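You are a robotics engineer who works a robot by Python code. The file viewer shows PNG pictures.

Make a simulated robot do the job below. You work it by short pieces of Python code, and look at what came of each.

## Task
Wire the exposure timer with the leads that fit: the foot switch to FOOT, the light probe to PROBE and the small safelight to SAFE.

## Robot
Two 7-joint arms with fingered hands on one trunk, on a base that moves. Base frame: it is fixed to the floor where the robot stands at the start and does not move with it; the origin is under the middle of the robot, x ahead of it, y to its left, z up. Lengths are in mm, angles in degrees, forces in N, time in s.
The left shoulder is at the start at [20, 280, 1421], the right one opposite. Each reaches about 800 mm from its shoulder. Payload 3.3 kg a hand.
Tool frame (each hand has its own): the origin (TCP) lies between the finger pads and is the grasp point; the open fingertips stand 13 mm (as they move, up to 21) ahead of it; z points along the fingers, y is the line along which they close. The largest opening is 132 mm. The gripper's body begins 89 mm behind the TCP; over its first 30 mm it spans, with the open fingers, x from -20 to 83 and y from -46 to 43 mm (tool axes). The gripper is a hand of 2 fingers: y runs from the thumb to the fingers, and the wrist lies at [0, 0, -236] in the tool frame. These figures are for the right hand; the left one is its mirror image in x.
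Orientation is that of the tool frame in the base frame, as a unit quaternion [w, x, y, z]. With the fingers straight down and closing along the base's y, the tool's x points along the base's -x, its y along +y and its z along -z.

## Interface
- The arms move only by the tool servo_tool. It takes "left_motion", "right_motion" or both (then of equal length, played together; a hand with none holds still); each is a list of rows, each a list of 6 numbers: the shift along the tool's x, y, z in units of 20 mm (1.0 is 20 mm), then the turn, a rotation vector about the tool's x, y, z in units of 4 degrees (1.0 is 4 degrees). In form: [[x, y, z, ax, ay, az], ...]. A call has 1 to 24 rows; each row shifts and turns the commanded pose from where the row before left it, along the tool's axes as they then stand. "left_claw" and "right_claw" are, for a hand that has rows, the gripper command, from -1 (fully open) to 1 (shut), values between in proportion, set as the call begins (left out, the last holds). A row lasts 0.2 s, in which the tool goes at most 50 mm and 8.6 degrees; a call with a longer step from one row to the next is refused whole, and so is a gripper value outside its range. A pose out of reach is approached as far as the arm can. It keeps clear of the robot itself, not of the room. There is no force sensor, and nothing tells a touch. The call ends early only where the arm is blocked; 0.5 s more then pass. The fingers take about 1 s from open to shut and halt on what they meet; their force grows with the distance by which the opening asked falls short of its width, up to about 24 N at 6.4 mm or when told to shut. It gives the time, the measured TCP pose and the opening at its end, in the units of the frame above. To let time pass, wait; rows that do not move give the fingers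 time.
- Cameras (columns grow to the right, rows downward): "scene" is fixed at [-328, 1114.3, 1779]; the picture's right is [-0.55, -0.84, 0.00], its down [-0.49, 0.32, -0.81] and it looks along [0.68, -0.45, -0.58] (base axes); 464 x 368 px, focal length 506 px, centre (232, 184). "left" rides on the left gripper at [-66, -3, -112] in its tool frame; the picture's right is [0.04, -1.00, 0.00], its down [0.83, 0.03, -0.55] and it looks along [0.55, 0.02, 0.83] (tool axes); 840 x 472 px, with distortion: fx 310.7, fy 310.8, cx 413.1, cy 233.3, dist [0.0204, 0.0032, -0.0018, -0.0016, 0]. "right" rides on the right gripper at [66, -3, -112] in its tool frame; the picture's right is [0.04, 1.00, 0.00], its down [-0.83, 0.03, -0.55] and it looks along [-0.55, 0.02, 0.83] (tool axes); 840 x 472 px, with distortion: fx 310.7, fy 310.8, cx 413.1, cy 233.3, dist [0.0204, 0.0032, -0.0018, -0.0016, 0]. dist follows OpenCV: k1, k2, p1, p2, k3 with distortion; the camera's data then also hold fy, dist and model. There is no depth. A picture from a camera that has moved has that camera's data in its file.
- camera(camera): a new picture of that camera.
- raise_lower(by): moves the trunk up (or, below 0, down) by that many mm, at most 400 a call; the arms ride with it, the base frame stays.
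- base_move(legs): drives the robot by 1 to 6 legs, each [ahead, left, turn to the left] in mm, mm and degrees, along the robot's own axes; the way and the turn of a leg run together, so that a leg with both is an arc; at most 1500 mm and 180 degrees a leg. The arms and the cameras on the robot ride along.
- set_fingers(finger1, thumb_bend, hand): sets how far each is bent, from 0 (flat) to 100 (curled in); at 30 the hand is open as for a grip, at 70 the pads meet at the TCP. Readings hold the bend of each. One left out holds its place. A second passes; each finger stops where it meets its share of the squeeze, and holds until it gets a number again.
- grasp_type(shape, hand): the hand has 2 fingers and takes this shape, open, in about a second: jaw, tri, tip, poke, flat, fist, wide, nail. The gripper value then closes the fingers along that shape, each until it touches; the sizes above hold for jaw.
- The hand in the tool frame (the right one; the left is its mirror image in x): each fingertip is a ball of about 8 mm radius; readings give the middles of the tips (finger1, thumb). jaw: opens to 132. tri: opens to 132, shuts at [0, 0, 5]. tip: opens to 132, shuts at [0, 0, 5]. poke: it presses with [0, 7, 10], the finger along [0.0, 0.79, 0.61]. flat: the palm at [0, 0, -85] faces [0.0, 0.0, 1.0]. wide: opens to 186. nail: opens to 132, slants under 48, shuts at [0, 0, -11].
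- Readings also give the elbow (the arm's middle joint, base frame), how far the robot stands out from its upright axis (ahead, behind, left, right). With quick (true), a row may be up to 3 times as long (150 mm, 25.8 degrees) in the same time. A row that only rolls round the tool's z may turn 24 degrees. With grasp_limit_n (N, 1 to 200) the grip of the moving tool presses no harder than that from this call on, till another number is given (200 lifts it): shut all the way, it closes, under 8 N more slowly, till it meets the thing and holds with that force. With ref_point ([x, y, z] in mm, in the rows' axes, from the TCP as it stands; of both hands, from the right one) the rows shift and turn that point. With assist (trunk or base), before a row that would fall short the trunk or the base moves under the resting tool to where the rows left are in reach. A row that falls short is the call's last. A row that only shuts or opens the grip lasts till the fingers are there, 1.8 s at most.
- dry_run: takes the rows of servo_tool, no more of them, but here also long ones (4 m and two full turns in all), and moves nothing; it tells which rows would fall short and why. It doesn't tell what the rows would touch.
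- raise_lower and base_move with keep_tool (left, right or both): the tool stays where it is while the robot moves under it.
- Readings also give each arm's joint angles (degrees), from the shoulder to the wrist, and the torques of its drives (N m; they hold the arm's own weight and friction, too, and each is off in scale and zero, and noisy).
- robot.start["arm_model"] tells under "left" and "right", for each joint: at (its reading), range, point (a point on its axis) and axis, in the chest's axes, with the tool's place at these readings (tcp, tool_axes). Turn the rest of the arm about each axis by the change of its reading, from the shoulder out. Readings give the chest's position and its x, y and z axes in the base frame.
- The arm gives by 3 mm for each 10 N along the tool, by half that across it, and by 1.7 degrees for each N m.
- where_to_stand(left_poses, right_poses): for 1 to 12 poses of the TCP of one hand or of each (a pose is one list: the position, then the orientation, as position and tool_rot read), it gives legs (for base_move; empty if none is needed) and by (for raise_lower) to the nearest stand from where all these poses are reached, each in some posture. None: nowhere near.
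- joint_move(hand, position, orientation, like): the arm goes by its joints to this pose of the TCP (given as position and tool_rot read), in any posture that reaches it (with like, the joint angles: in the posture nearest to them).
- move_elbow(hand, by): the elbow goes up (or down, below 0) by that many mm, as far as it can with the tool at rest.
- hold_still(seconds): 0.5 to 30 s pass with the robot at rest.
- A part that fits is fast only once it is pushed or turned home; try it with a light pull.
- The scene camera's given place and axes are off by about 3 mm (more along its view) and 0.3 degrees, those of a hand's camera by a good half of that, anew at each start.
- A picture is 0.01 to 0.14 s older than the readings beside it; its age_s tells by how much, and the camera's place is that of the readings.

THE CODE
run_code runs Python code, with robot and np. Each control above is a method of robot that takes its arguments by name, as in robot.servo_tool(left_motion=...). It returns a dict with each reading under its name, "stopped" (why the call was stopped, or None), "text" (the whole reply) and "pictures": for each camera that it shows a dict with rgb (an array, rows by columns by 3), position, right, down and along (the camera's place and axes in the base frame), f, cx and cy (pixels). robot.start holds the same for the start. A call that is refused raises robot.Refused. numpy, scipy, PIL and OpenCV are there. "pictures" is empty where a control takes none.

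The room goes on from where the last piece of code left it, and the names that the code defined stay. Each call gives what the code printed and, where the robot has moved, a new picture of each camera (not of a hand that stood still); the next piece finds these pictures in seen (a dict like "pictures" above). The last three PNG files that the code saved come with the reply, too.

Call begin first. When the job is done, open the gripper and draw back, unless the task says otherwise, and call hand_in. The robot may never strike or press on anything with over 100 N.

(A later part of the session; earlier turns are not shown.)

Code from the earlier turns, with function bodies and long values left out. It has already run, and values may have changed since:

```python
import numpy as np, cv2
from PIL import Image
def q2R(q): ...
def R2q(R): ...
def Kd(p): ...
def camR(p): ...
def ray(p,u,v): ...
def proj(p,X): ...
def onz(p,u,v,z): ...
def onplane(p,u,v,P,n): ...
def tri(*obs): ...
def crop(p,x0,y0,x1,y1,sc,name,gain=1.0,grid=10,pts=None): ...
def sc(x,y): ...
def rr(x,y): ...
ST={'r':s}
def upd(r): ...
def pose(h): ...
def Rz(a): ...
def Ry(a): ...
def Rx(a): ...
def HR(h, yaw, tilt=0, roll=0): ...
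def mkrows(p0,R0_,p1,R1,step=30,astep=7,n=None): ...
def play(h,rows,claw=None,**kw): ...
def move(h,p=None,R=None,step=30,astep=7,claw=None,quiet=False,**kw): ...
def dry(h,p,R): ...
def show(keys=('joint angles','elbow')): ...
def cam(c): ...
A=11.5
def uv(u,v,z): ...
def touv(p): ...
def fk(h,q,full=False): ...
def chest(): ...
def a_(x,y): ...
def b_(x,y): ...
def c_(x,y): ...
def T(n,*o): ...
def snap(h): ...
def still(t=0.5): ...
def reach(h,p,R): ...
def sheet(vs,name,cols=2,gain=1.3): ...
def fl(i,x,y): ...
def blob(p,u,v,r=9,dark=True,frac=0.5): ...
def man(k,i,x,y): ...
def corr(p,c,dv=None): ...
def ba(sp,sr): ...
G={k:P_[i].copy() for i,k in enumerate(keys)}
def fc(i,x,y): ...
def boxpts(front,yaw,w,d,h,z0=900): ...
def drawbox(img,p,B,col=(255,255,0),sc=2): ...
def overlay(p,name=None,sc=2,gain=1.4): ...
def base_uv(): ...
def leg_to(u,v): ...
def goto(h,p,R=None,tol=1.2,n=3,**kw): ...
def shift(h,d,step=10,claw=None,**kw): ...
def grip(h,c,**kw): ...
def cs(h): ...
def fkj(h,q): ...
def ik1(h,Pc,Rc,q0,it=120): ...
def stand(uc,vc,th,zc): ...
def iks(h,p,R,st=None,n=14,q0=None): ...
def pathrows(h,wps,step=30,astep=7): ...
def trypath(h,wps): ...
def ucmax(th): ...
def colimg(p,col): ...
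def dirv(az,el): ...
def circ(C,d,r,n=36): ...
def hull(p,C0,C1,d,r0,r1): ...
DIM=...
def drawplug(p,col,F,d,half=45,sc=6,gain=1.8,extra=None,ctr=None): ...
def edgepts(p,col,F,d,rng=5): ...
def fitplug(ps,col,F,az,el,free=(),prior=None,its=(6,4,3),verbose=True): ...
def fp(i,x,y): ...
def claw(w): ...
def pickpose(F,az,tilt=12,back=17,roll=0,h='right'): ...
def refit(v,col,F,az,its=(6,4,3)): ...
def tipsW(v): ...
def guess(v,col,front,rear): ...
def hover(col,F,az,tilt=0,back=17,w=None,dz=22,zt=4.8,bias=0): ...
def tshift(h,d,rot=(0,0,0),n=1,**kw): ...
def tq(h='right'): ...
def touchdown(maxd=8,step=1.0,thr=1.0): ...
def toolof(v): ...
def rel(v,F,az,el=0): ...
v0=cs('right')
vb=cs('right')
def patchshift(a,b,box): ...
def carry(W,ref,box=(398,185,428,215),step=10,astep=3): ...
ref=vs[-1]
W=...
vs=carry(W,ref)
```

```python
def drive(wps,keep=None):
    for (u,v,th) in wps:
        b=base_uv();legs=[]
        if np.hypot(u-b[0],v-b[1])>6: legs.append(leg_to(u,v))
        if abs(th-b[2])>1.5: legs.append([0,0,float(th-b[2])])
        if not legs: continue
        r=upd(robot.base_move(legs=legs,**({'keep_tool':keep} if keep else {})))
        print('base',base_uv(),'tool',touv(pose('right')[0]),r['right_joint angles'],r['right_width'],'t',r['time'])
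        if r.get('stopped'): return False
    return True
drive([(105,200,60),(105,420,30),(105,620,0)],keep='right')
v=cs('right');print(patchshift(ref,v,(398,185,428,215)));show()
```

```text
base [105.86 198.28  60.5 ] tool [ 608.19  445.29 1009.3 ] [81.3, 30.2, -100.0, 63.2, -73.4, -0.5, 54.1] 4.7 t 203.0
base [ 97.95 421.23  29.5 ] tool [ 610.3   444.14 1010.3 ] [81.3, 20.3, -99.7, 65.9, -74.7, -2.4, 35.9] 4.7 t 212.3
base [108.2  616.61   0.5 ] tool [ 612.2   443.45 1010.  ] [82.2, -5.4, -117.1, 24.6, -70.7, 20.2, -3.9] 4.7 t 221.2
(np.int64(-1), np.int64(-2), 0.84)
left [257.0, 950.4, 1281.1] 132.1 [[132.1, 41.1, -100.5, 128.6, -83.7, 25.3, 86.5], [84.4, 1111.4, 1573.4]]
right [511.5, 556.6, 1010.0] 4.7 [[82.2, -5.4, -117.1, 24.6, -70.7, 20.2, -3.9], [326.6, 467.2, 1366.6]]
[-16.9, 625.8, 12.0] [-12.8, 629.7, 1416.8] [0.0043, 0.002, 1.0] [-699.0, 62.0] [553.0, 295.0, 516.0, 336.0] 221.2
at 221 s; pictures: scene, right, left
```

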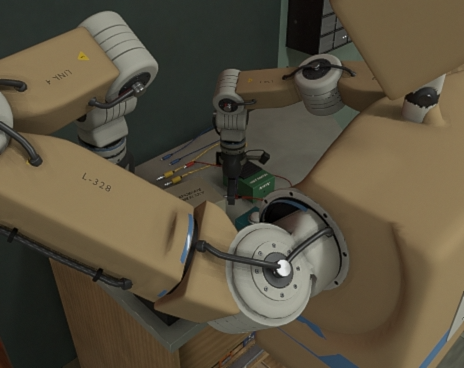

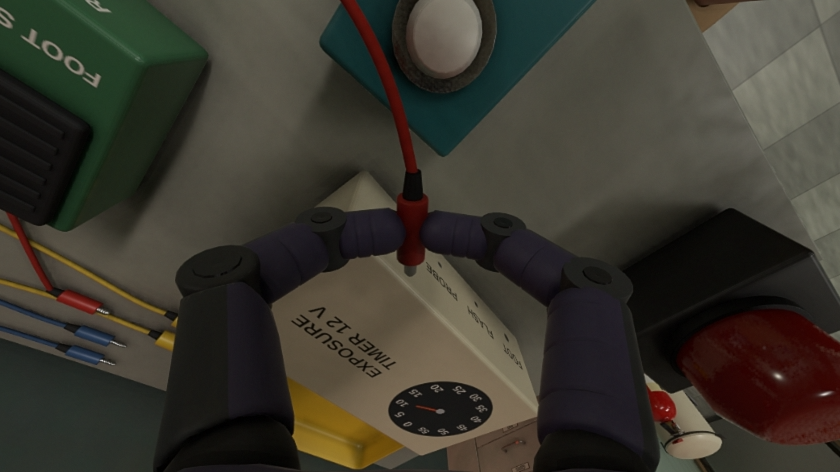

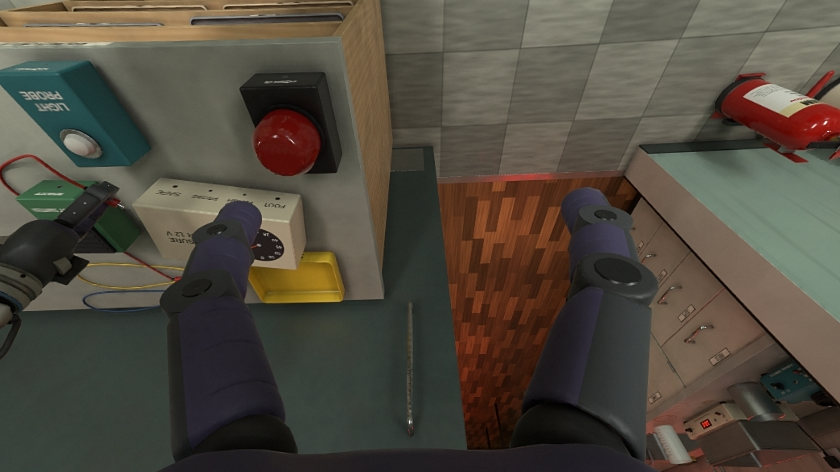

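```python
drive([(180,600,0)],keep='right')
r=upd(robot.raise_lower(by=-70,keep_tool='right'));show()
TA=0.72
W=[(np.array([512,575,1010.]),HR('right',25,0)),(np.array([505,587,1005.]),HR('right',TA,0))]
vs=carry(W,ref)
for cand in [(uv(600,640,1075),HR('left',A-60,15)),(uv(590,640,1075),HR('left',A-75,20))]:
    print(reach('left',*cand))
```

```text
STOPPED: stopped in leg 1: the robot was blocked (the scanner: something stands in the base's way); the commanded pose is now the measured one
base [170.72 607.87   0.2 ] tool [ 609.44  443.91 1010.7 ] [80.7, 11.6, -98.6, 66.4, -76.5, -4.0, 15.8] 4.9 t 225.4
left [322.5, 948.1, 1211.1] 132.1 [[132.2, 41.1, -100.5, 128.7, -83.6, 25.2, 86.6], [152.6, 1108.0, 1505.4]]
right [509.0, 556.9, 1011.2] 4.9 [[89.0, 13.6, -95.3, 73.8, -83.9, 0.6, 21.0], [418.0, 375.2, 1341.6]]
[46.1, 629.7, 11.7] [53.4, 626.4, 1347.4] [0.0065, 0.0021, 1.0] [-629.0, 132.0] [488.0, 303.0, 516.0, 386.0] 227.2
every row is in reach
[ 615.29  458.64 1008.7 ] shift 0 -3 0.78 w 4.9 [94.2, 8.8, -107.6, 71.9, -75.0, 8.8, 50.2]
[ 612.5   475.53 1005.9 ] shift 0 -3 0.74 w 4.9 [96.6, 6.1, -111.4, 73.0, -71.7, 11.7, 78.9]
True
True
at 232 s; pictures: scene, right, left
```

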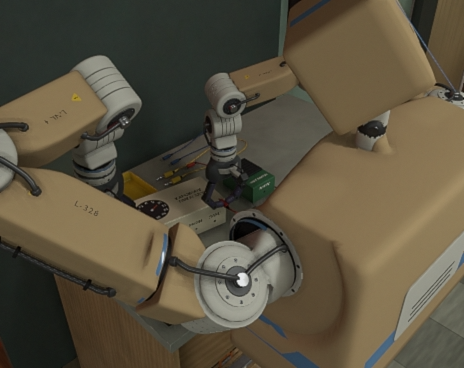

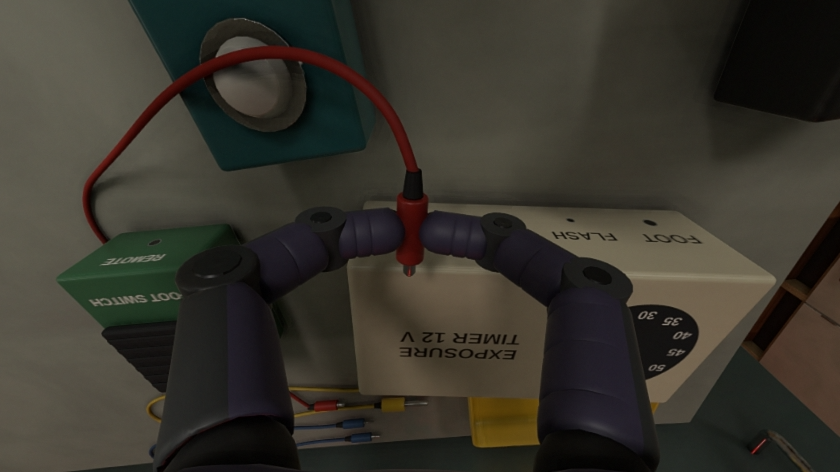

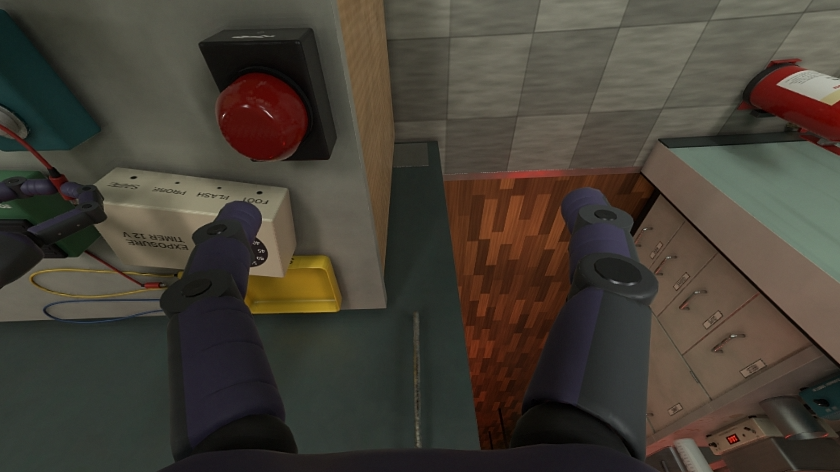

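```python
W=[(uv(540,760,1160),HR('left',A-40,15)),(uv(600,630,1070),HR('left',A-78,25))]
if trypath('left',W): play('left',pathrows('left',W))
still()
vl=cs('left');vr=cs('right')
p,R=toolof(vr);F=p+R@np.array([-15,-1,-7.9]);
c=proj(vl,F)[0];print(c)
Image.fromarray(np.hstack([drawplug(vl,'red',F,-R[:,0],60,6),drawplug(vr,'red',F,-R[:,0],60,6)])).save('a.png');show()
```

```text
every row is in reach
[412.55 261.36]
left [461.9, 734.6, 1071.3] 132.1 [[104.2, 13.2, -111.7, 92.3, -45.5, 11.3, 5.8], [278.4, 1001.4, 1406.8]]
right [506.2, 588.0, 1005.0] 4.9 [[96.4, 6.2, -111.4, 73.1, -71.5, 11.5, 78.9], [414.6, 407.8, 1367.4]]
[46.1, 629.7, 11.7] [54.3, 627.3, 1347.4] [0.0074, 0.0016, 1.0] [-629.0, 132.0] [513.0, 303.0, 387.0, 356.0] 235.5
at 235 s; pictures: scene, left, a.png
```

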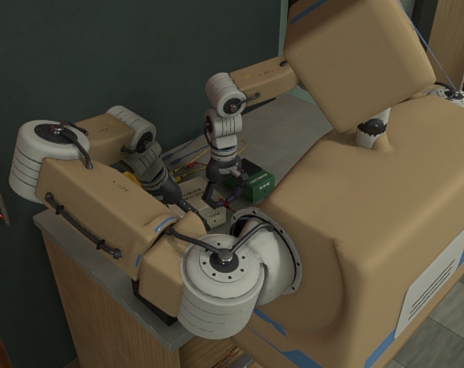

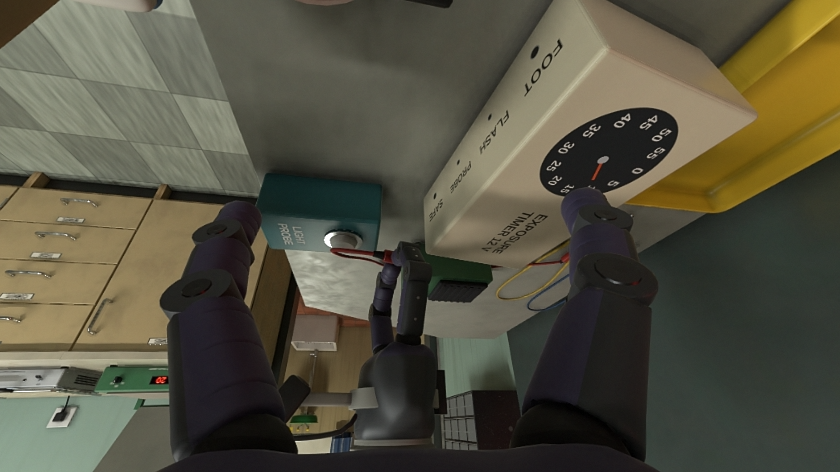

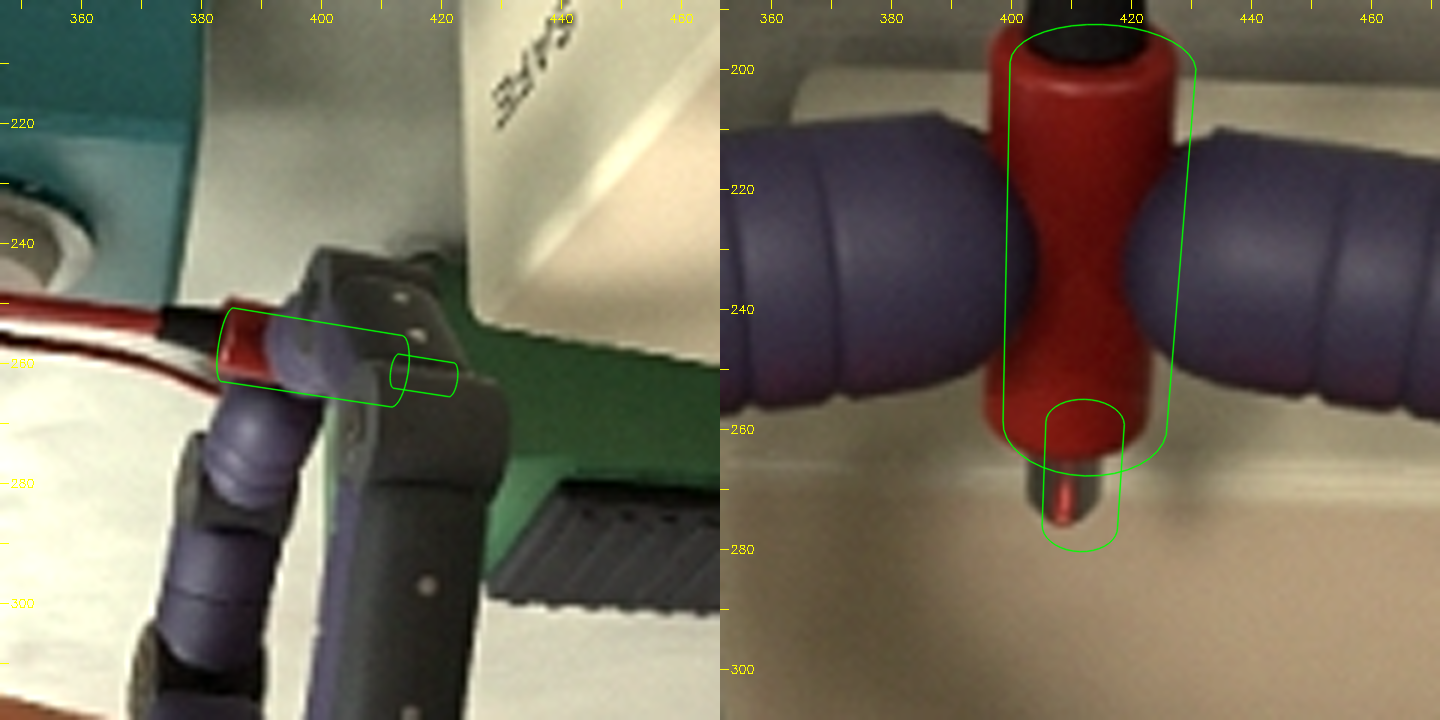

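```python
W=[(np.array([525,720,1040.]),HR('left',-85,35))]
if trypath('left',W): play('left',pathrows('left',W))
still()
vl=cs('left');vr=cs('right');print(vl['position'])
p,R=toolof(vr);F=p+R@np.array([-14,-2,-7.9]);
Image.fromarray(np.hstack([crop(vl,*(proj(vl,F)[0]-40),*(proj(vl,F)[0]+40),9,None,1.3)[:700],drawplug(vl,'red',F,-R[:,0],40,9,1.3)[:700]])).save('a.png');show()
```

```text
every row is in reach
[ 522.31  839.83 1091.59]
left [527.0, 719.2, 1037.1] 132.1 [[94.0, 2.6, -120.0, 54.8, -33.2, 39.4, -24.4], [300.2, 954.8, 1351.1]]
right [506.7, 586.9, 1005.7] 4.9 [[96.4, 6.3, -111.4, 73.3, -71.6, 11.4, 79.0], [412.2, 408.4, 1372.6]]
[46.1, 629.7, 11.7] [54.6, 627.2, 1347.4] [0.0076, 0.0015, 1.0] [-629.0, 132.0] [574.0, 303.0, 345.0, 357.0] 237.3
at 237 s; pictures: scene, left, a.png
```

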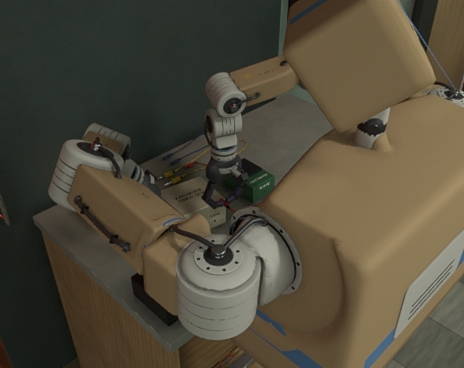

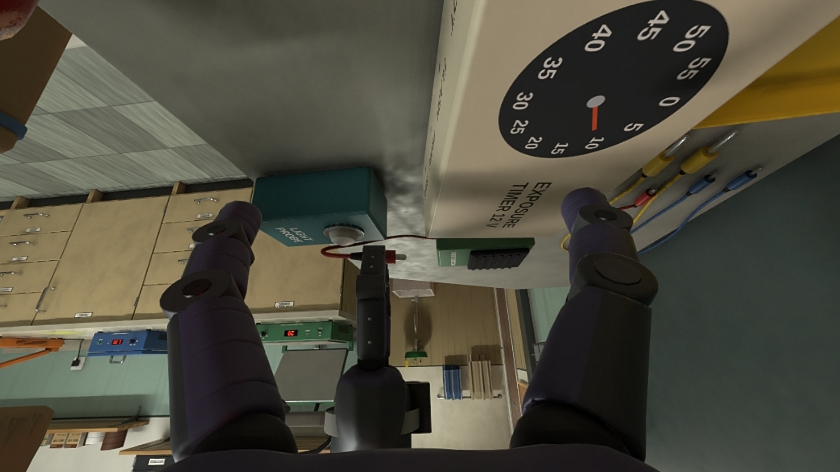

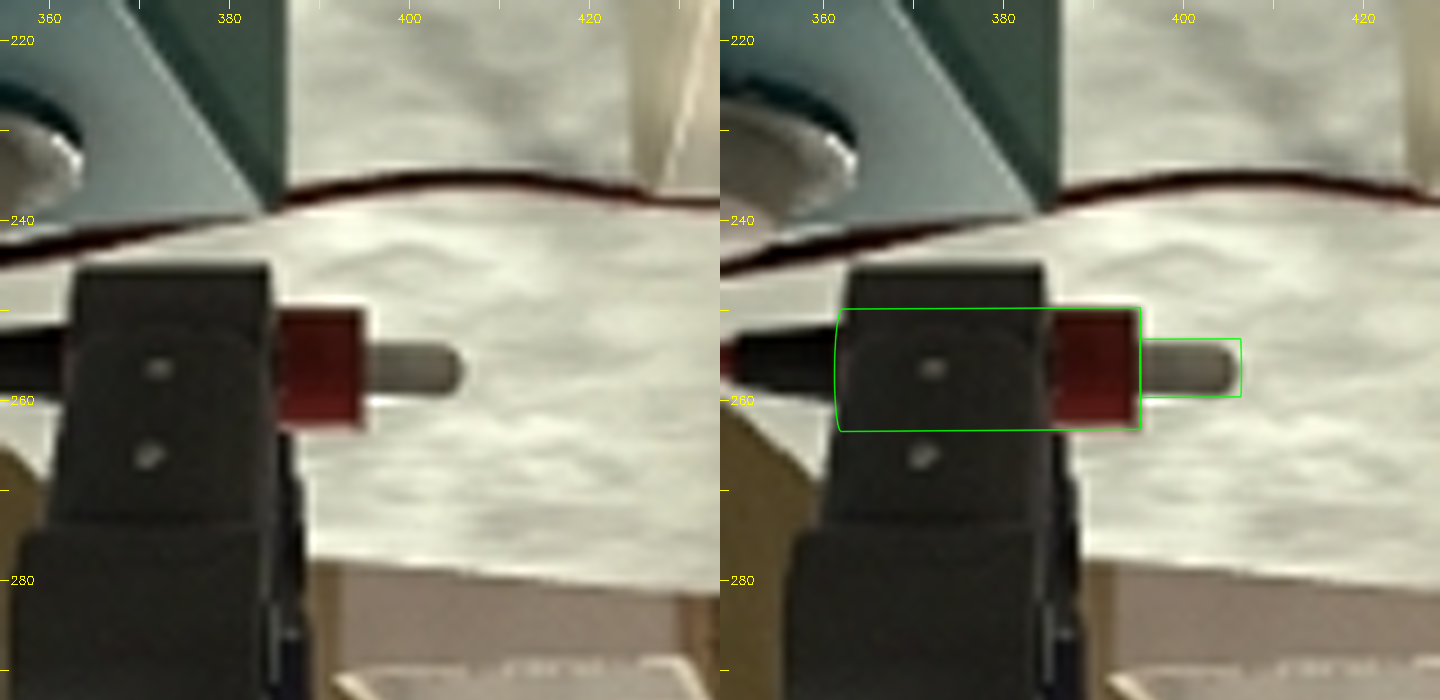

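```python
FT=np.array([-14,-2,-7.9])
def plugW(v,Ft=None):
    p,R=toolof(v);return p+R@(FT if Ft is None else Ft),-R[:,0]
def tcpfor(S,yaw,gap,col,roll=0):
    R=HR('right',yaw,0,roll);F=np.array(S)-dirv(yaw,0)*(gap+DIM[col]['Lp']);return F-R@FT,R
def both(col,S,name='a.png',hl=36,hr=45,extra=None):
    vl=cs('left');vr=cs('right');F,d=plugW(vr)
    a=drawplug(vl,col,F,d,hl,720//(2*hl),1.5,extra=[proj(vl,S)],ctr=proj(vl,S)[0]);b=drawplug(vr,col,F,d,hr,720//(2*hr),1.8,extra=[proj(vr,S)],ctr=proj(vr,F)[0])
    a0=crop(vl,*(proj(vl,S)[0].astype(int)-hl),*(proj(vl,S)[0].astype(int)+hl),720//(2*hl),None,1.5);b0=crop(vr,*(proj(vr,F)[0].astype(int)-hr),*(proj(vr,F)[0].astype(int)+hr),720//(2*hr),None,1.8)
    try: Image.fromarray(np.vstack([np.hstack([a0,b0]),np.hstack([a,b])])).save(name)
    except Exception as e: Image.fromarray(np.hstack([a,b])).save(name)
    tip=F+d*DIM[col]['Lp'];print('tip-hole',tip-S,'dir az %.1f el %.1f'%(np.degrees(np.arctan2(d[1],d[0])),np.degrees(np.arcsin(d[2]))))
    return vl,vr
shift('left',[-20,0,0],step=20)
p,R=tcpfor(G['SAFE'],TA,8,'red')
goto('right',p+[0,0,70],R,step=10)
goto('right',p+[0,0,35],R,step=8)
vl,vr=both('red',G['SAFE'])
```

```text
left shift asked [-20.   0.   0.] got [-18.8   2.1   0.6] at [ 508.2  721.3 1037.7] w 132.1
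right at [518.2 589.4 991.2] uv [625.3  474.26 991.2 ] err [0.56 0.12 0.8 ] rot [-0.35  0.34 -0.15] w 4.9
right at [517.  589.7 956.3] uv [624.19 474.79 956.3 ] err [-0.64  0.42  0.9 ] rot [-0.23 -0.35  0.43] w 4.9
tip-hole [-9.58  0.65 35.02] dir az 1.2 el 0.4
at 243 s; pictures: scene, right, left, a.png
```

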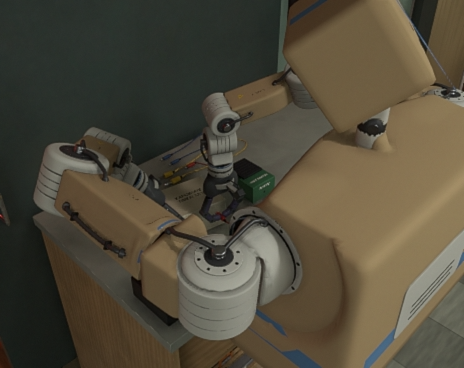

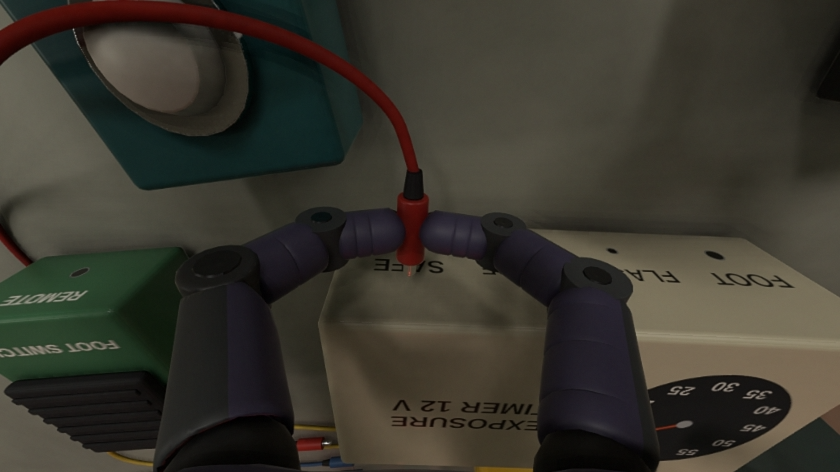

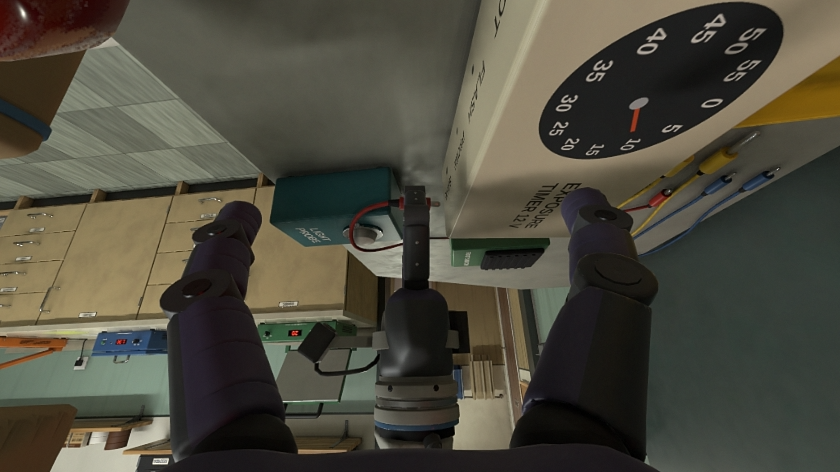

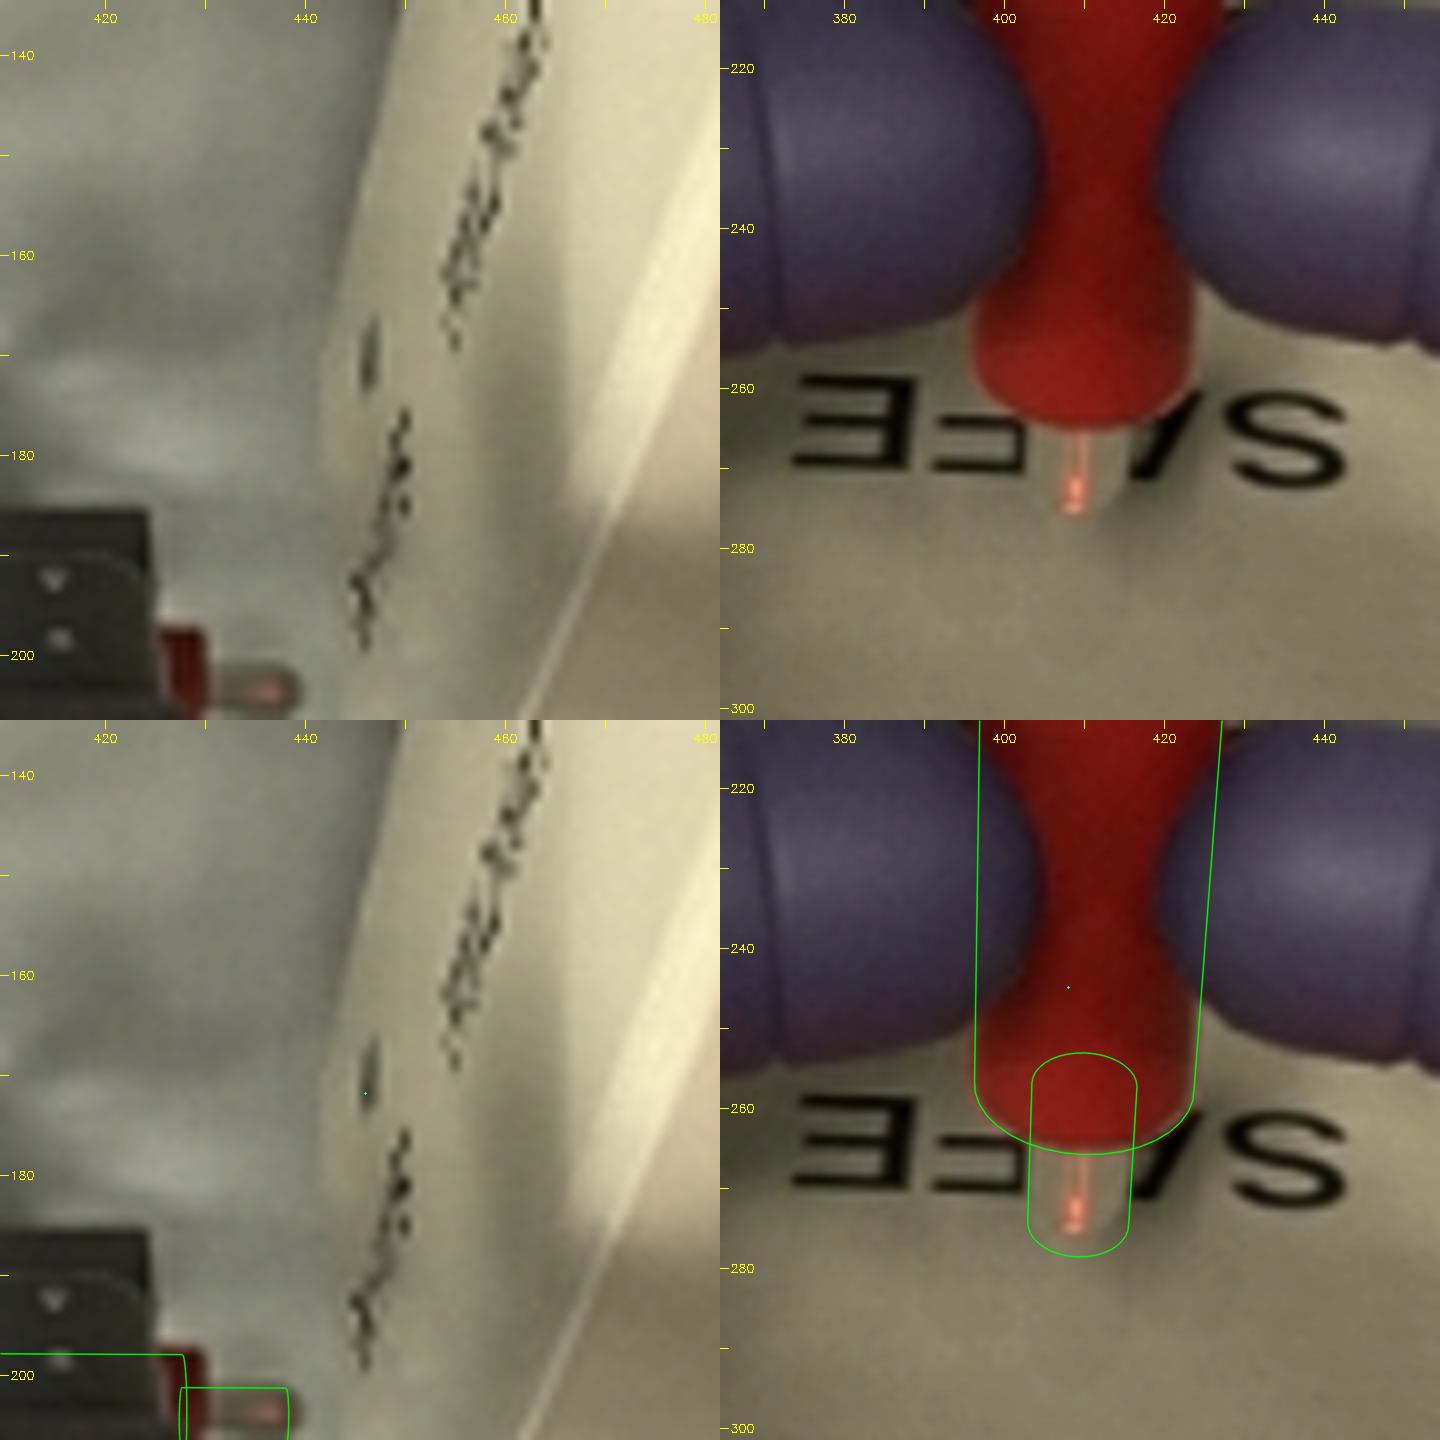

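```python
shift('right',[2.5,-0.5,-18],step=6);print(tq())
shift('right',[1,0,-17],step=5);print(tq())
vl,vr=both('red',G['SAFE'],hl=24,hr=36)
```

```text
right shift asked [  2.5  -0.5 -18. ] got [  1.7  -0.3 -18. ] at [518.7 589.4 938.3] w 4.9
[15.5   0.56  3.58 -1.76 -0.14 -0.13 -0.14]
right shift asked [  1.   0. -17.] got [  2.2  -0.3 -17. ] at [520.9 589.1 921.3] w 4.9
[15.    0.07  2.94 -1.51 -0.09 -0.19 -0.09]
tip-hole [-4.73  0.3   1.31] dir az 1.1 el 0.2
at 245 s; pictures: scene, right, a.png
```

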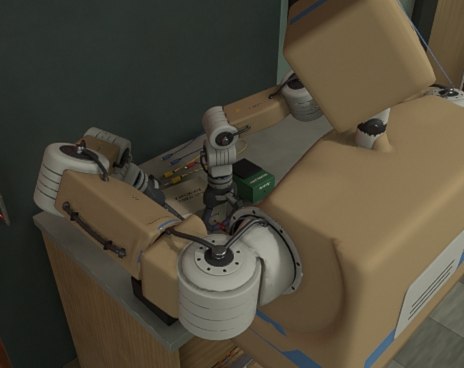

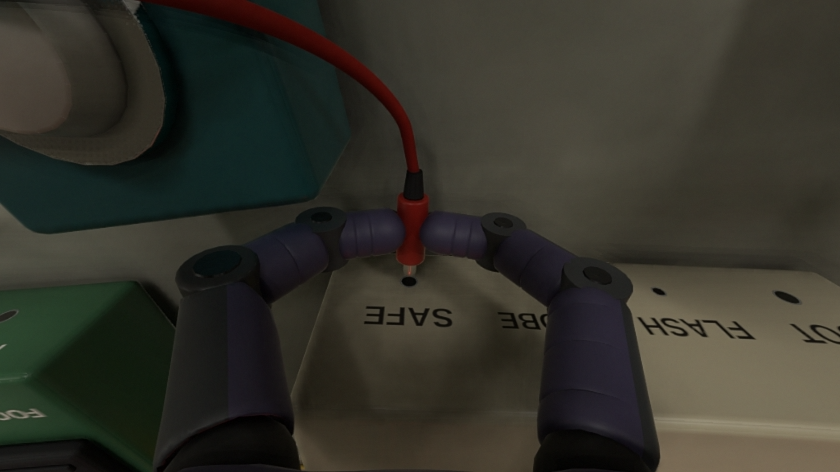

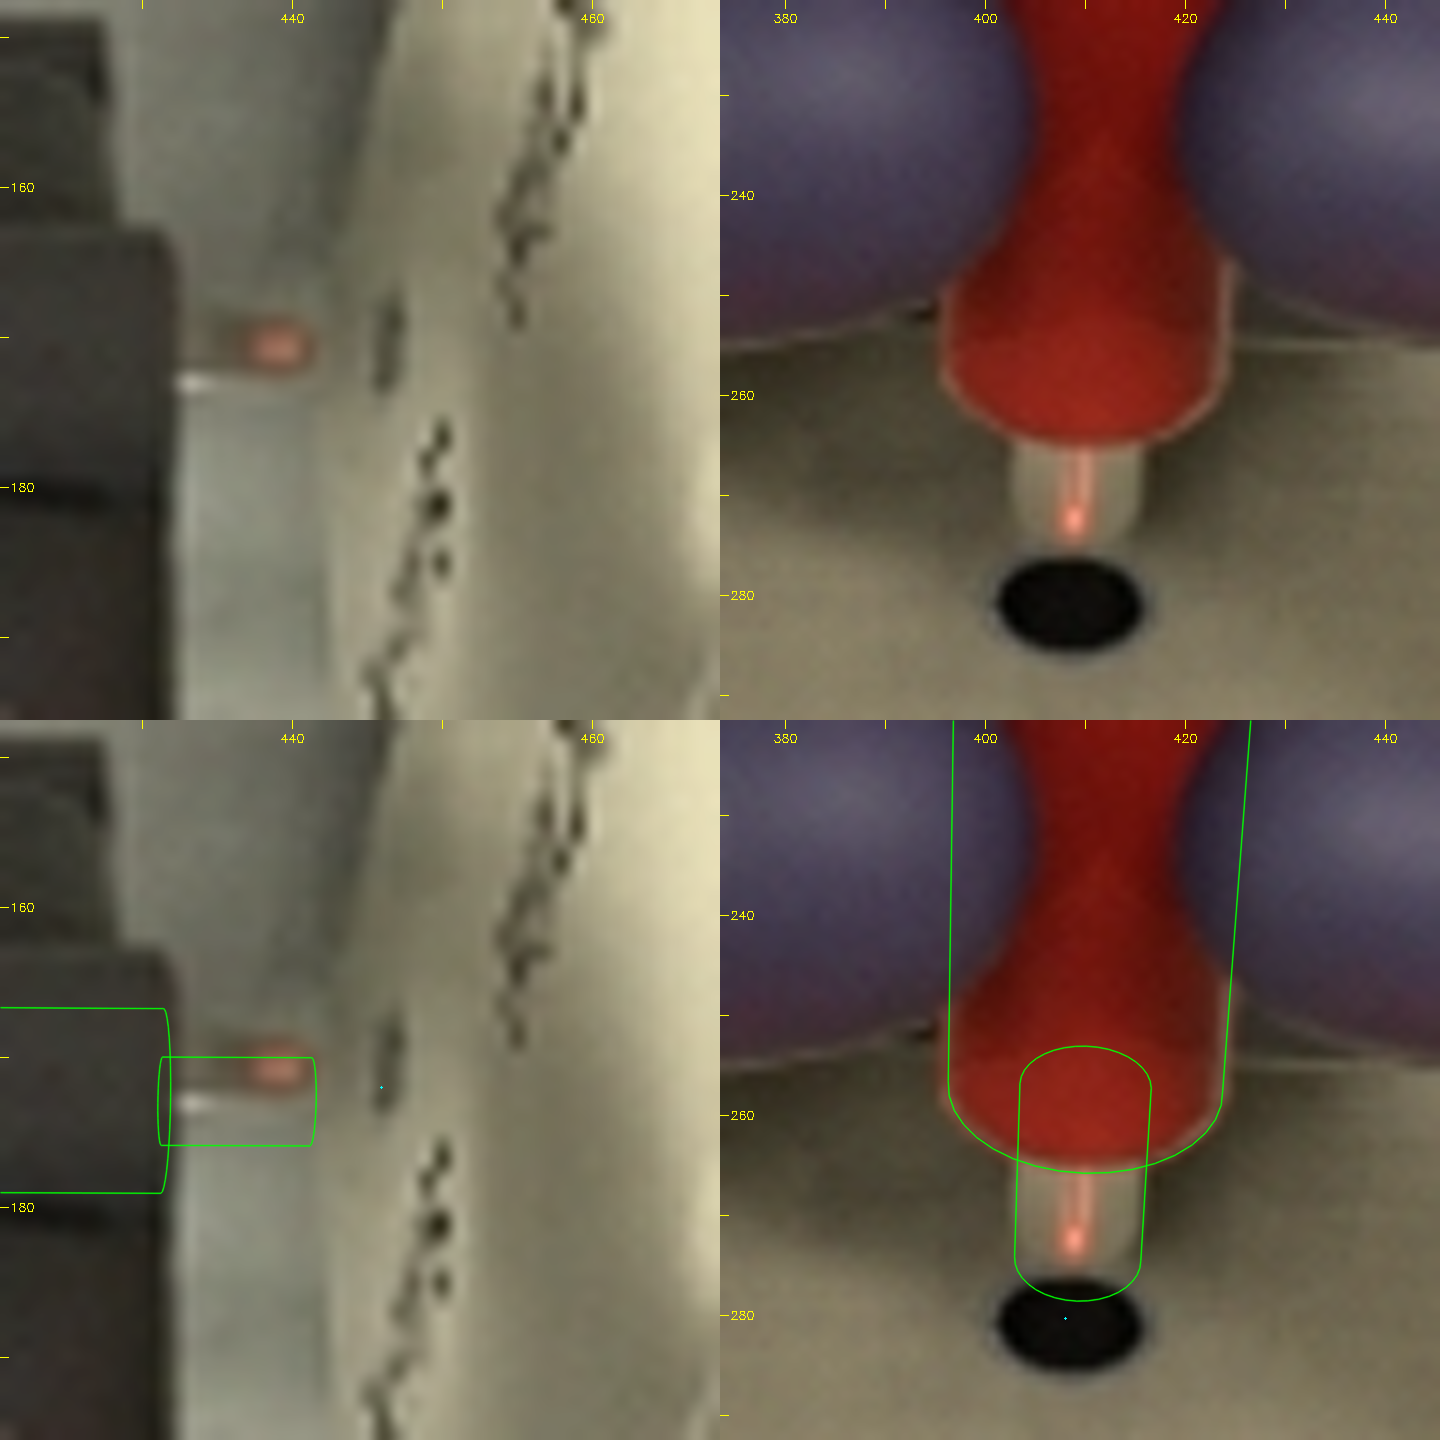

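```python
def force(h,t0):
    P,T_,J,pts=fkj(h,ST['r'][h+'_joint angles']);Jv=(chest()[1]@J[:3])/1000;w=np.array([.3,.3,.4,.5,1,1,1])
    return -np.linalg.lstsq((Jv*w).T,(tq(h)-t0)*w,rcond=None)[0]
def advance(n,step,dy=0,dz=0):
    for i in range(n):
        tshift('right',[-step,dy,dz]);print('  at',pose('right')[0],'F',force('right',T0),'w',ST['r']['right_width'])
grip('right',1,grasp_limit_n=200)
tshift('right',[-1,-0.2,0]);T0=tq()
advance(3,2)
vl,vr=both('red',G['SAFE'],hl=24,hr=36)
```

```text
width 4.2 [[0.1, 9.5, -10.6], [0.7, -11.9, -11.0]] [74.0, 58.0]
  at [523.6 586.8 920.2] F [-0.09  0.1  -1.13] w 4.0
  at [525.6 587.5 920.4] F [-0.68  2.92 -2.  ] w 3.5
  at [526.6 588.9 920.4] F [-1.98  1.42 -1.21] w 3.3
tip-hole [ 1.49 -1.3   1.12] dir az 1.3 el 0.3
at 248 s; pictures: scene, right, a.png
```

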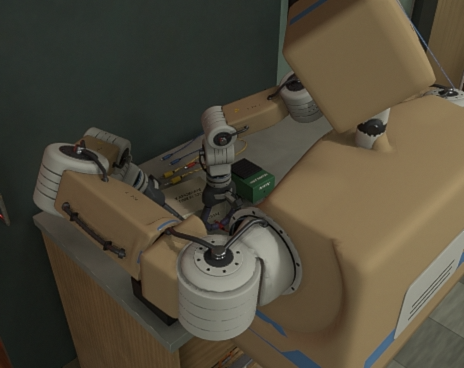

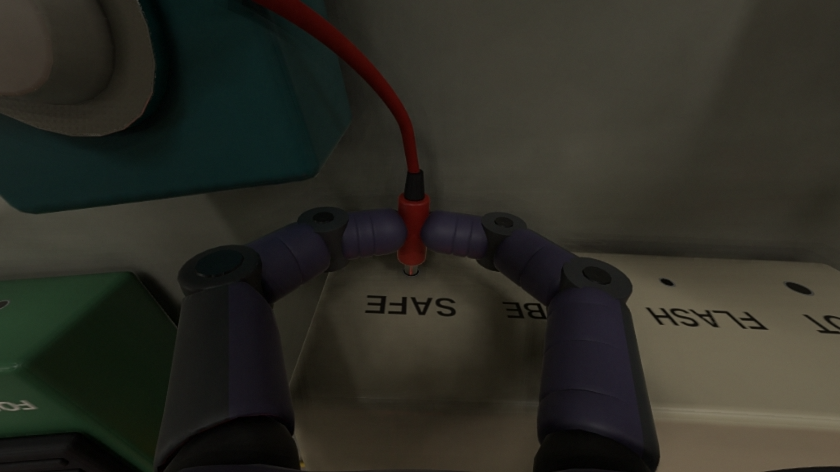

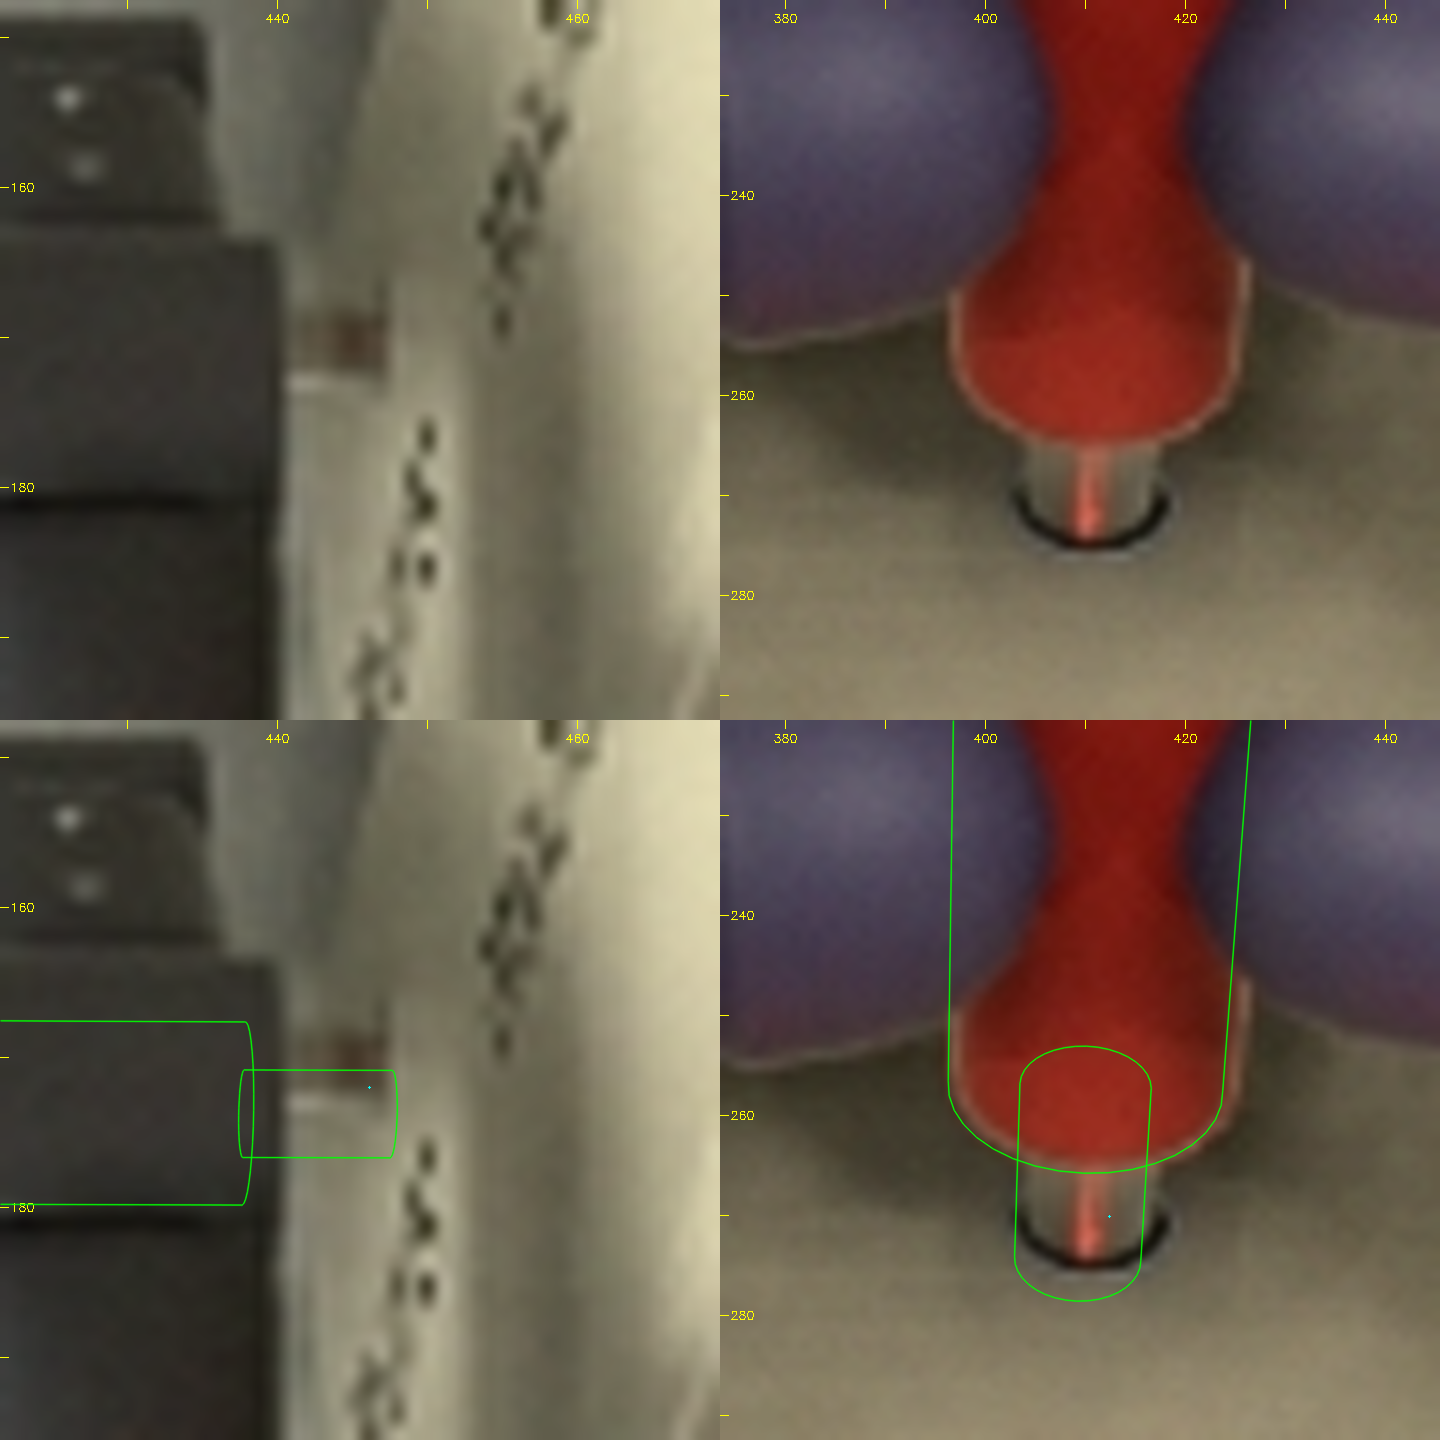

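```python
advance(4,2)
vl,vr=both('red',G['SAFE'],hl=24,hr=36)
```

```text
at [529.  588.1 920.2] F [-4.18  0.93 -0.92] w 3.3
  at [528.7 587.8 921. ] F [-5.12  0.85 -0.3 ] w 3.3
  at [530.3 587.8 920.6] F [-7.1   1.41  0.4 ] w 3.3
  at [532.1 588.2 921.5] F [-9.2   1.39 -2.46] w 3.3
tip-hole [4.87 1.41 0.67] dir az 1.3 el -0.0
at 250 s; pictures: scene, right, a.png
```

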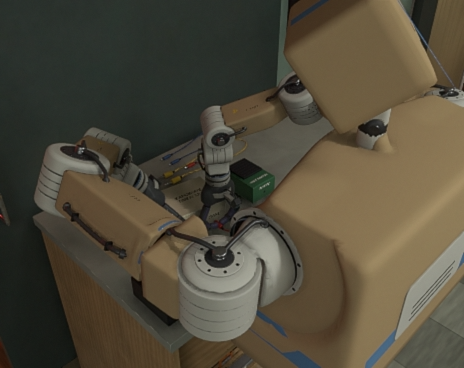

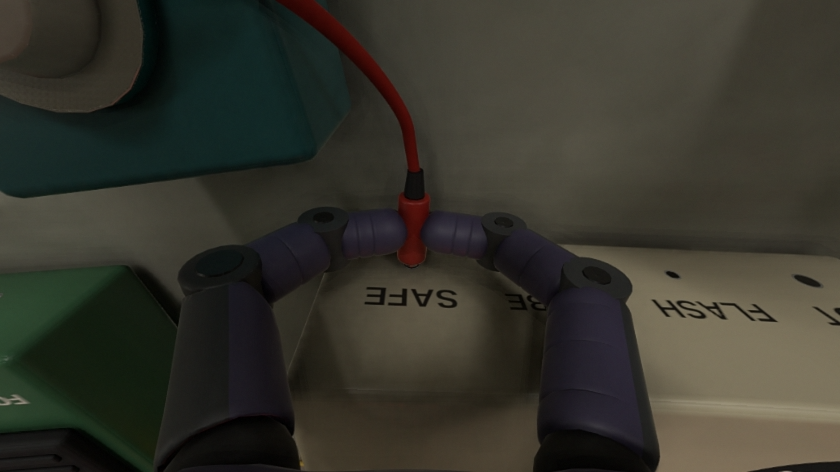

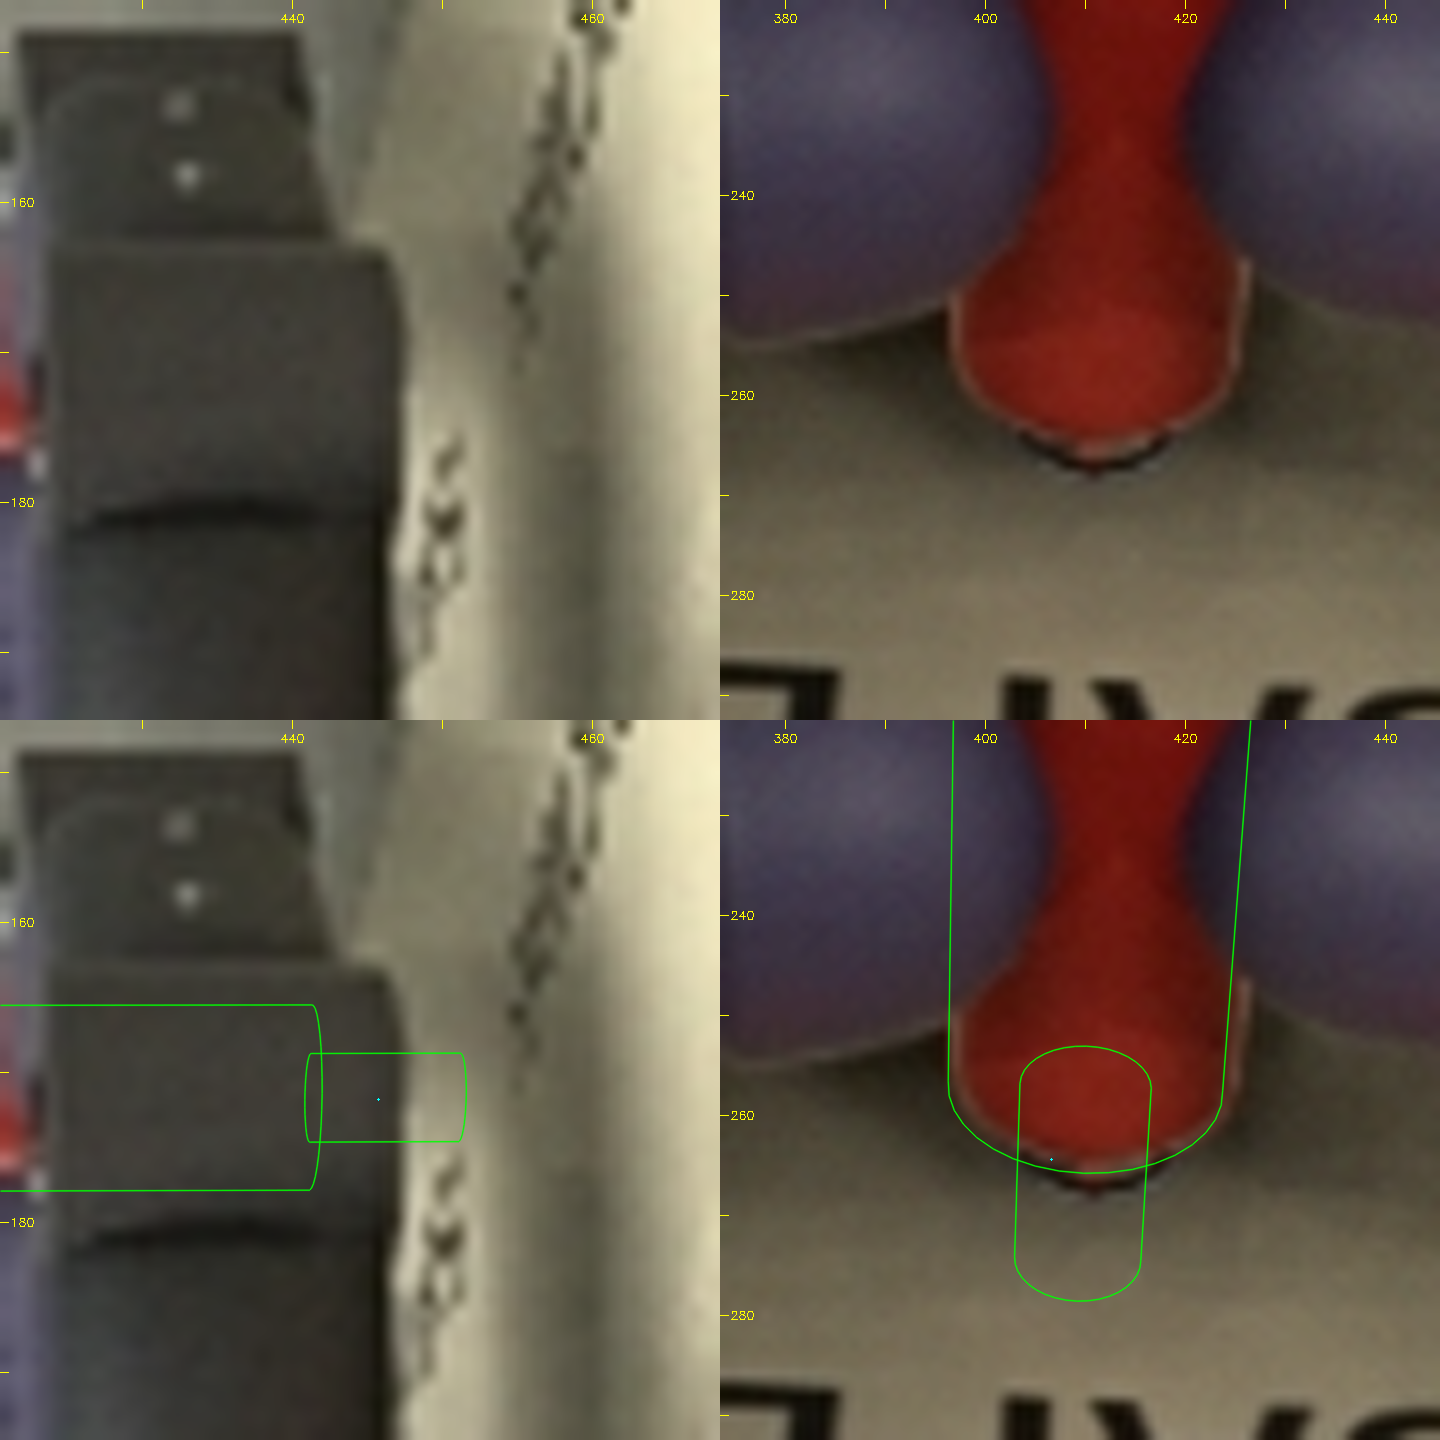

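```python
def subshift(a,b,box,m=14):
    x0,y0,x1,y1=box;g=lambda v: cv2.GaussianBlur(v['rgb'].astype(np.float32).mean(2),(0,0),0.8)
    t=g(a)[y0:y1,x0:x1];I=g(b)[y0-m:y1+m,x0-m:x1+m];r=cv2.matchTemplate(I,t,cv2.TM_CCOEFF_NORMED);j,i=np.unravel_index(r.argmax(),r.shape)
    if 0<i<2*m and 0<j<2*m:
        di=(r[j,i-1]-r[j,i+1])/(2*(r[j,i-1]-2*r[j,i]+r[j,i+1]));dj=(r[j-1,i]-r[j+1,i])/(2*(r[j-1,i]-2*r[j,i]+r[j+1,i]))
    else: di=dj=0
    return np.array([i-m+di,j-m+dj,r.max()])
vl0,vr0=vl,vr
for i in range(3):
    advance(1,2);a=cs('left');b=cs('right')
    print('    timer in left',subshift(vl0,a,(505,175,560,240)),'label in right',subshift(vr0,b,(360,282,462,312)),'plug',subshift(vr0,b,(398,180,430,212)))
vl,vr=both('red',G['SAFE'],hl=24,hr=36)
```

```text
at [533.6 589.3 920.8] F [-7.11  1.93 -2.14] w 3.3
    timer in left [-0.08  0.17  1.  ] label in right [ 0.53 -5.41  0.95] plug [0.02 0.27 1.  ]
  at [536.4 588.4 921. ] F [-8.03  0.69  0.01] w 3.3
    timer in left [-0.16 -0.01  1.  ] label in right [ 0.42 -8.19  0.96] plug [0.02 0.02 1.  ]
  at [536.6 588.5 920.9] F [-12.55   1.12   1.16] w 3.3
    timer in left [ 0.39 -0.21  0.99] label in right [ 0.44 -8.43  0.94] plug [ 0.22 -0.25  0.99]
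tip-hole [10.28  0.76 -0.42] dir az 1.3 el -0.0
at 251 s; pictures: scene, right, a.png
```

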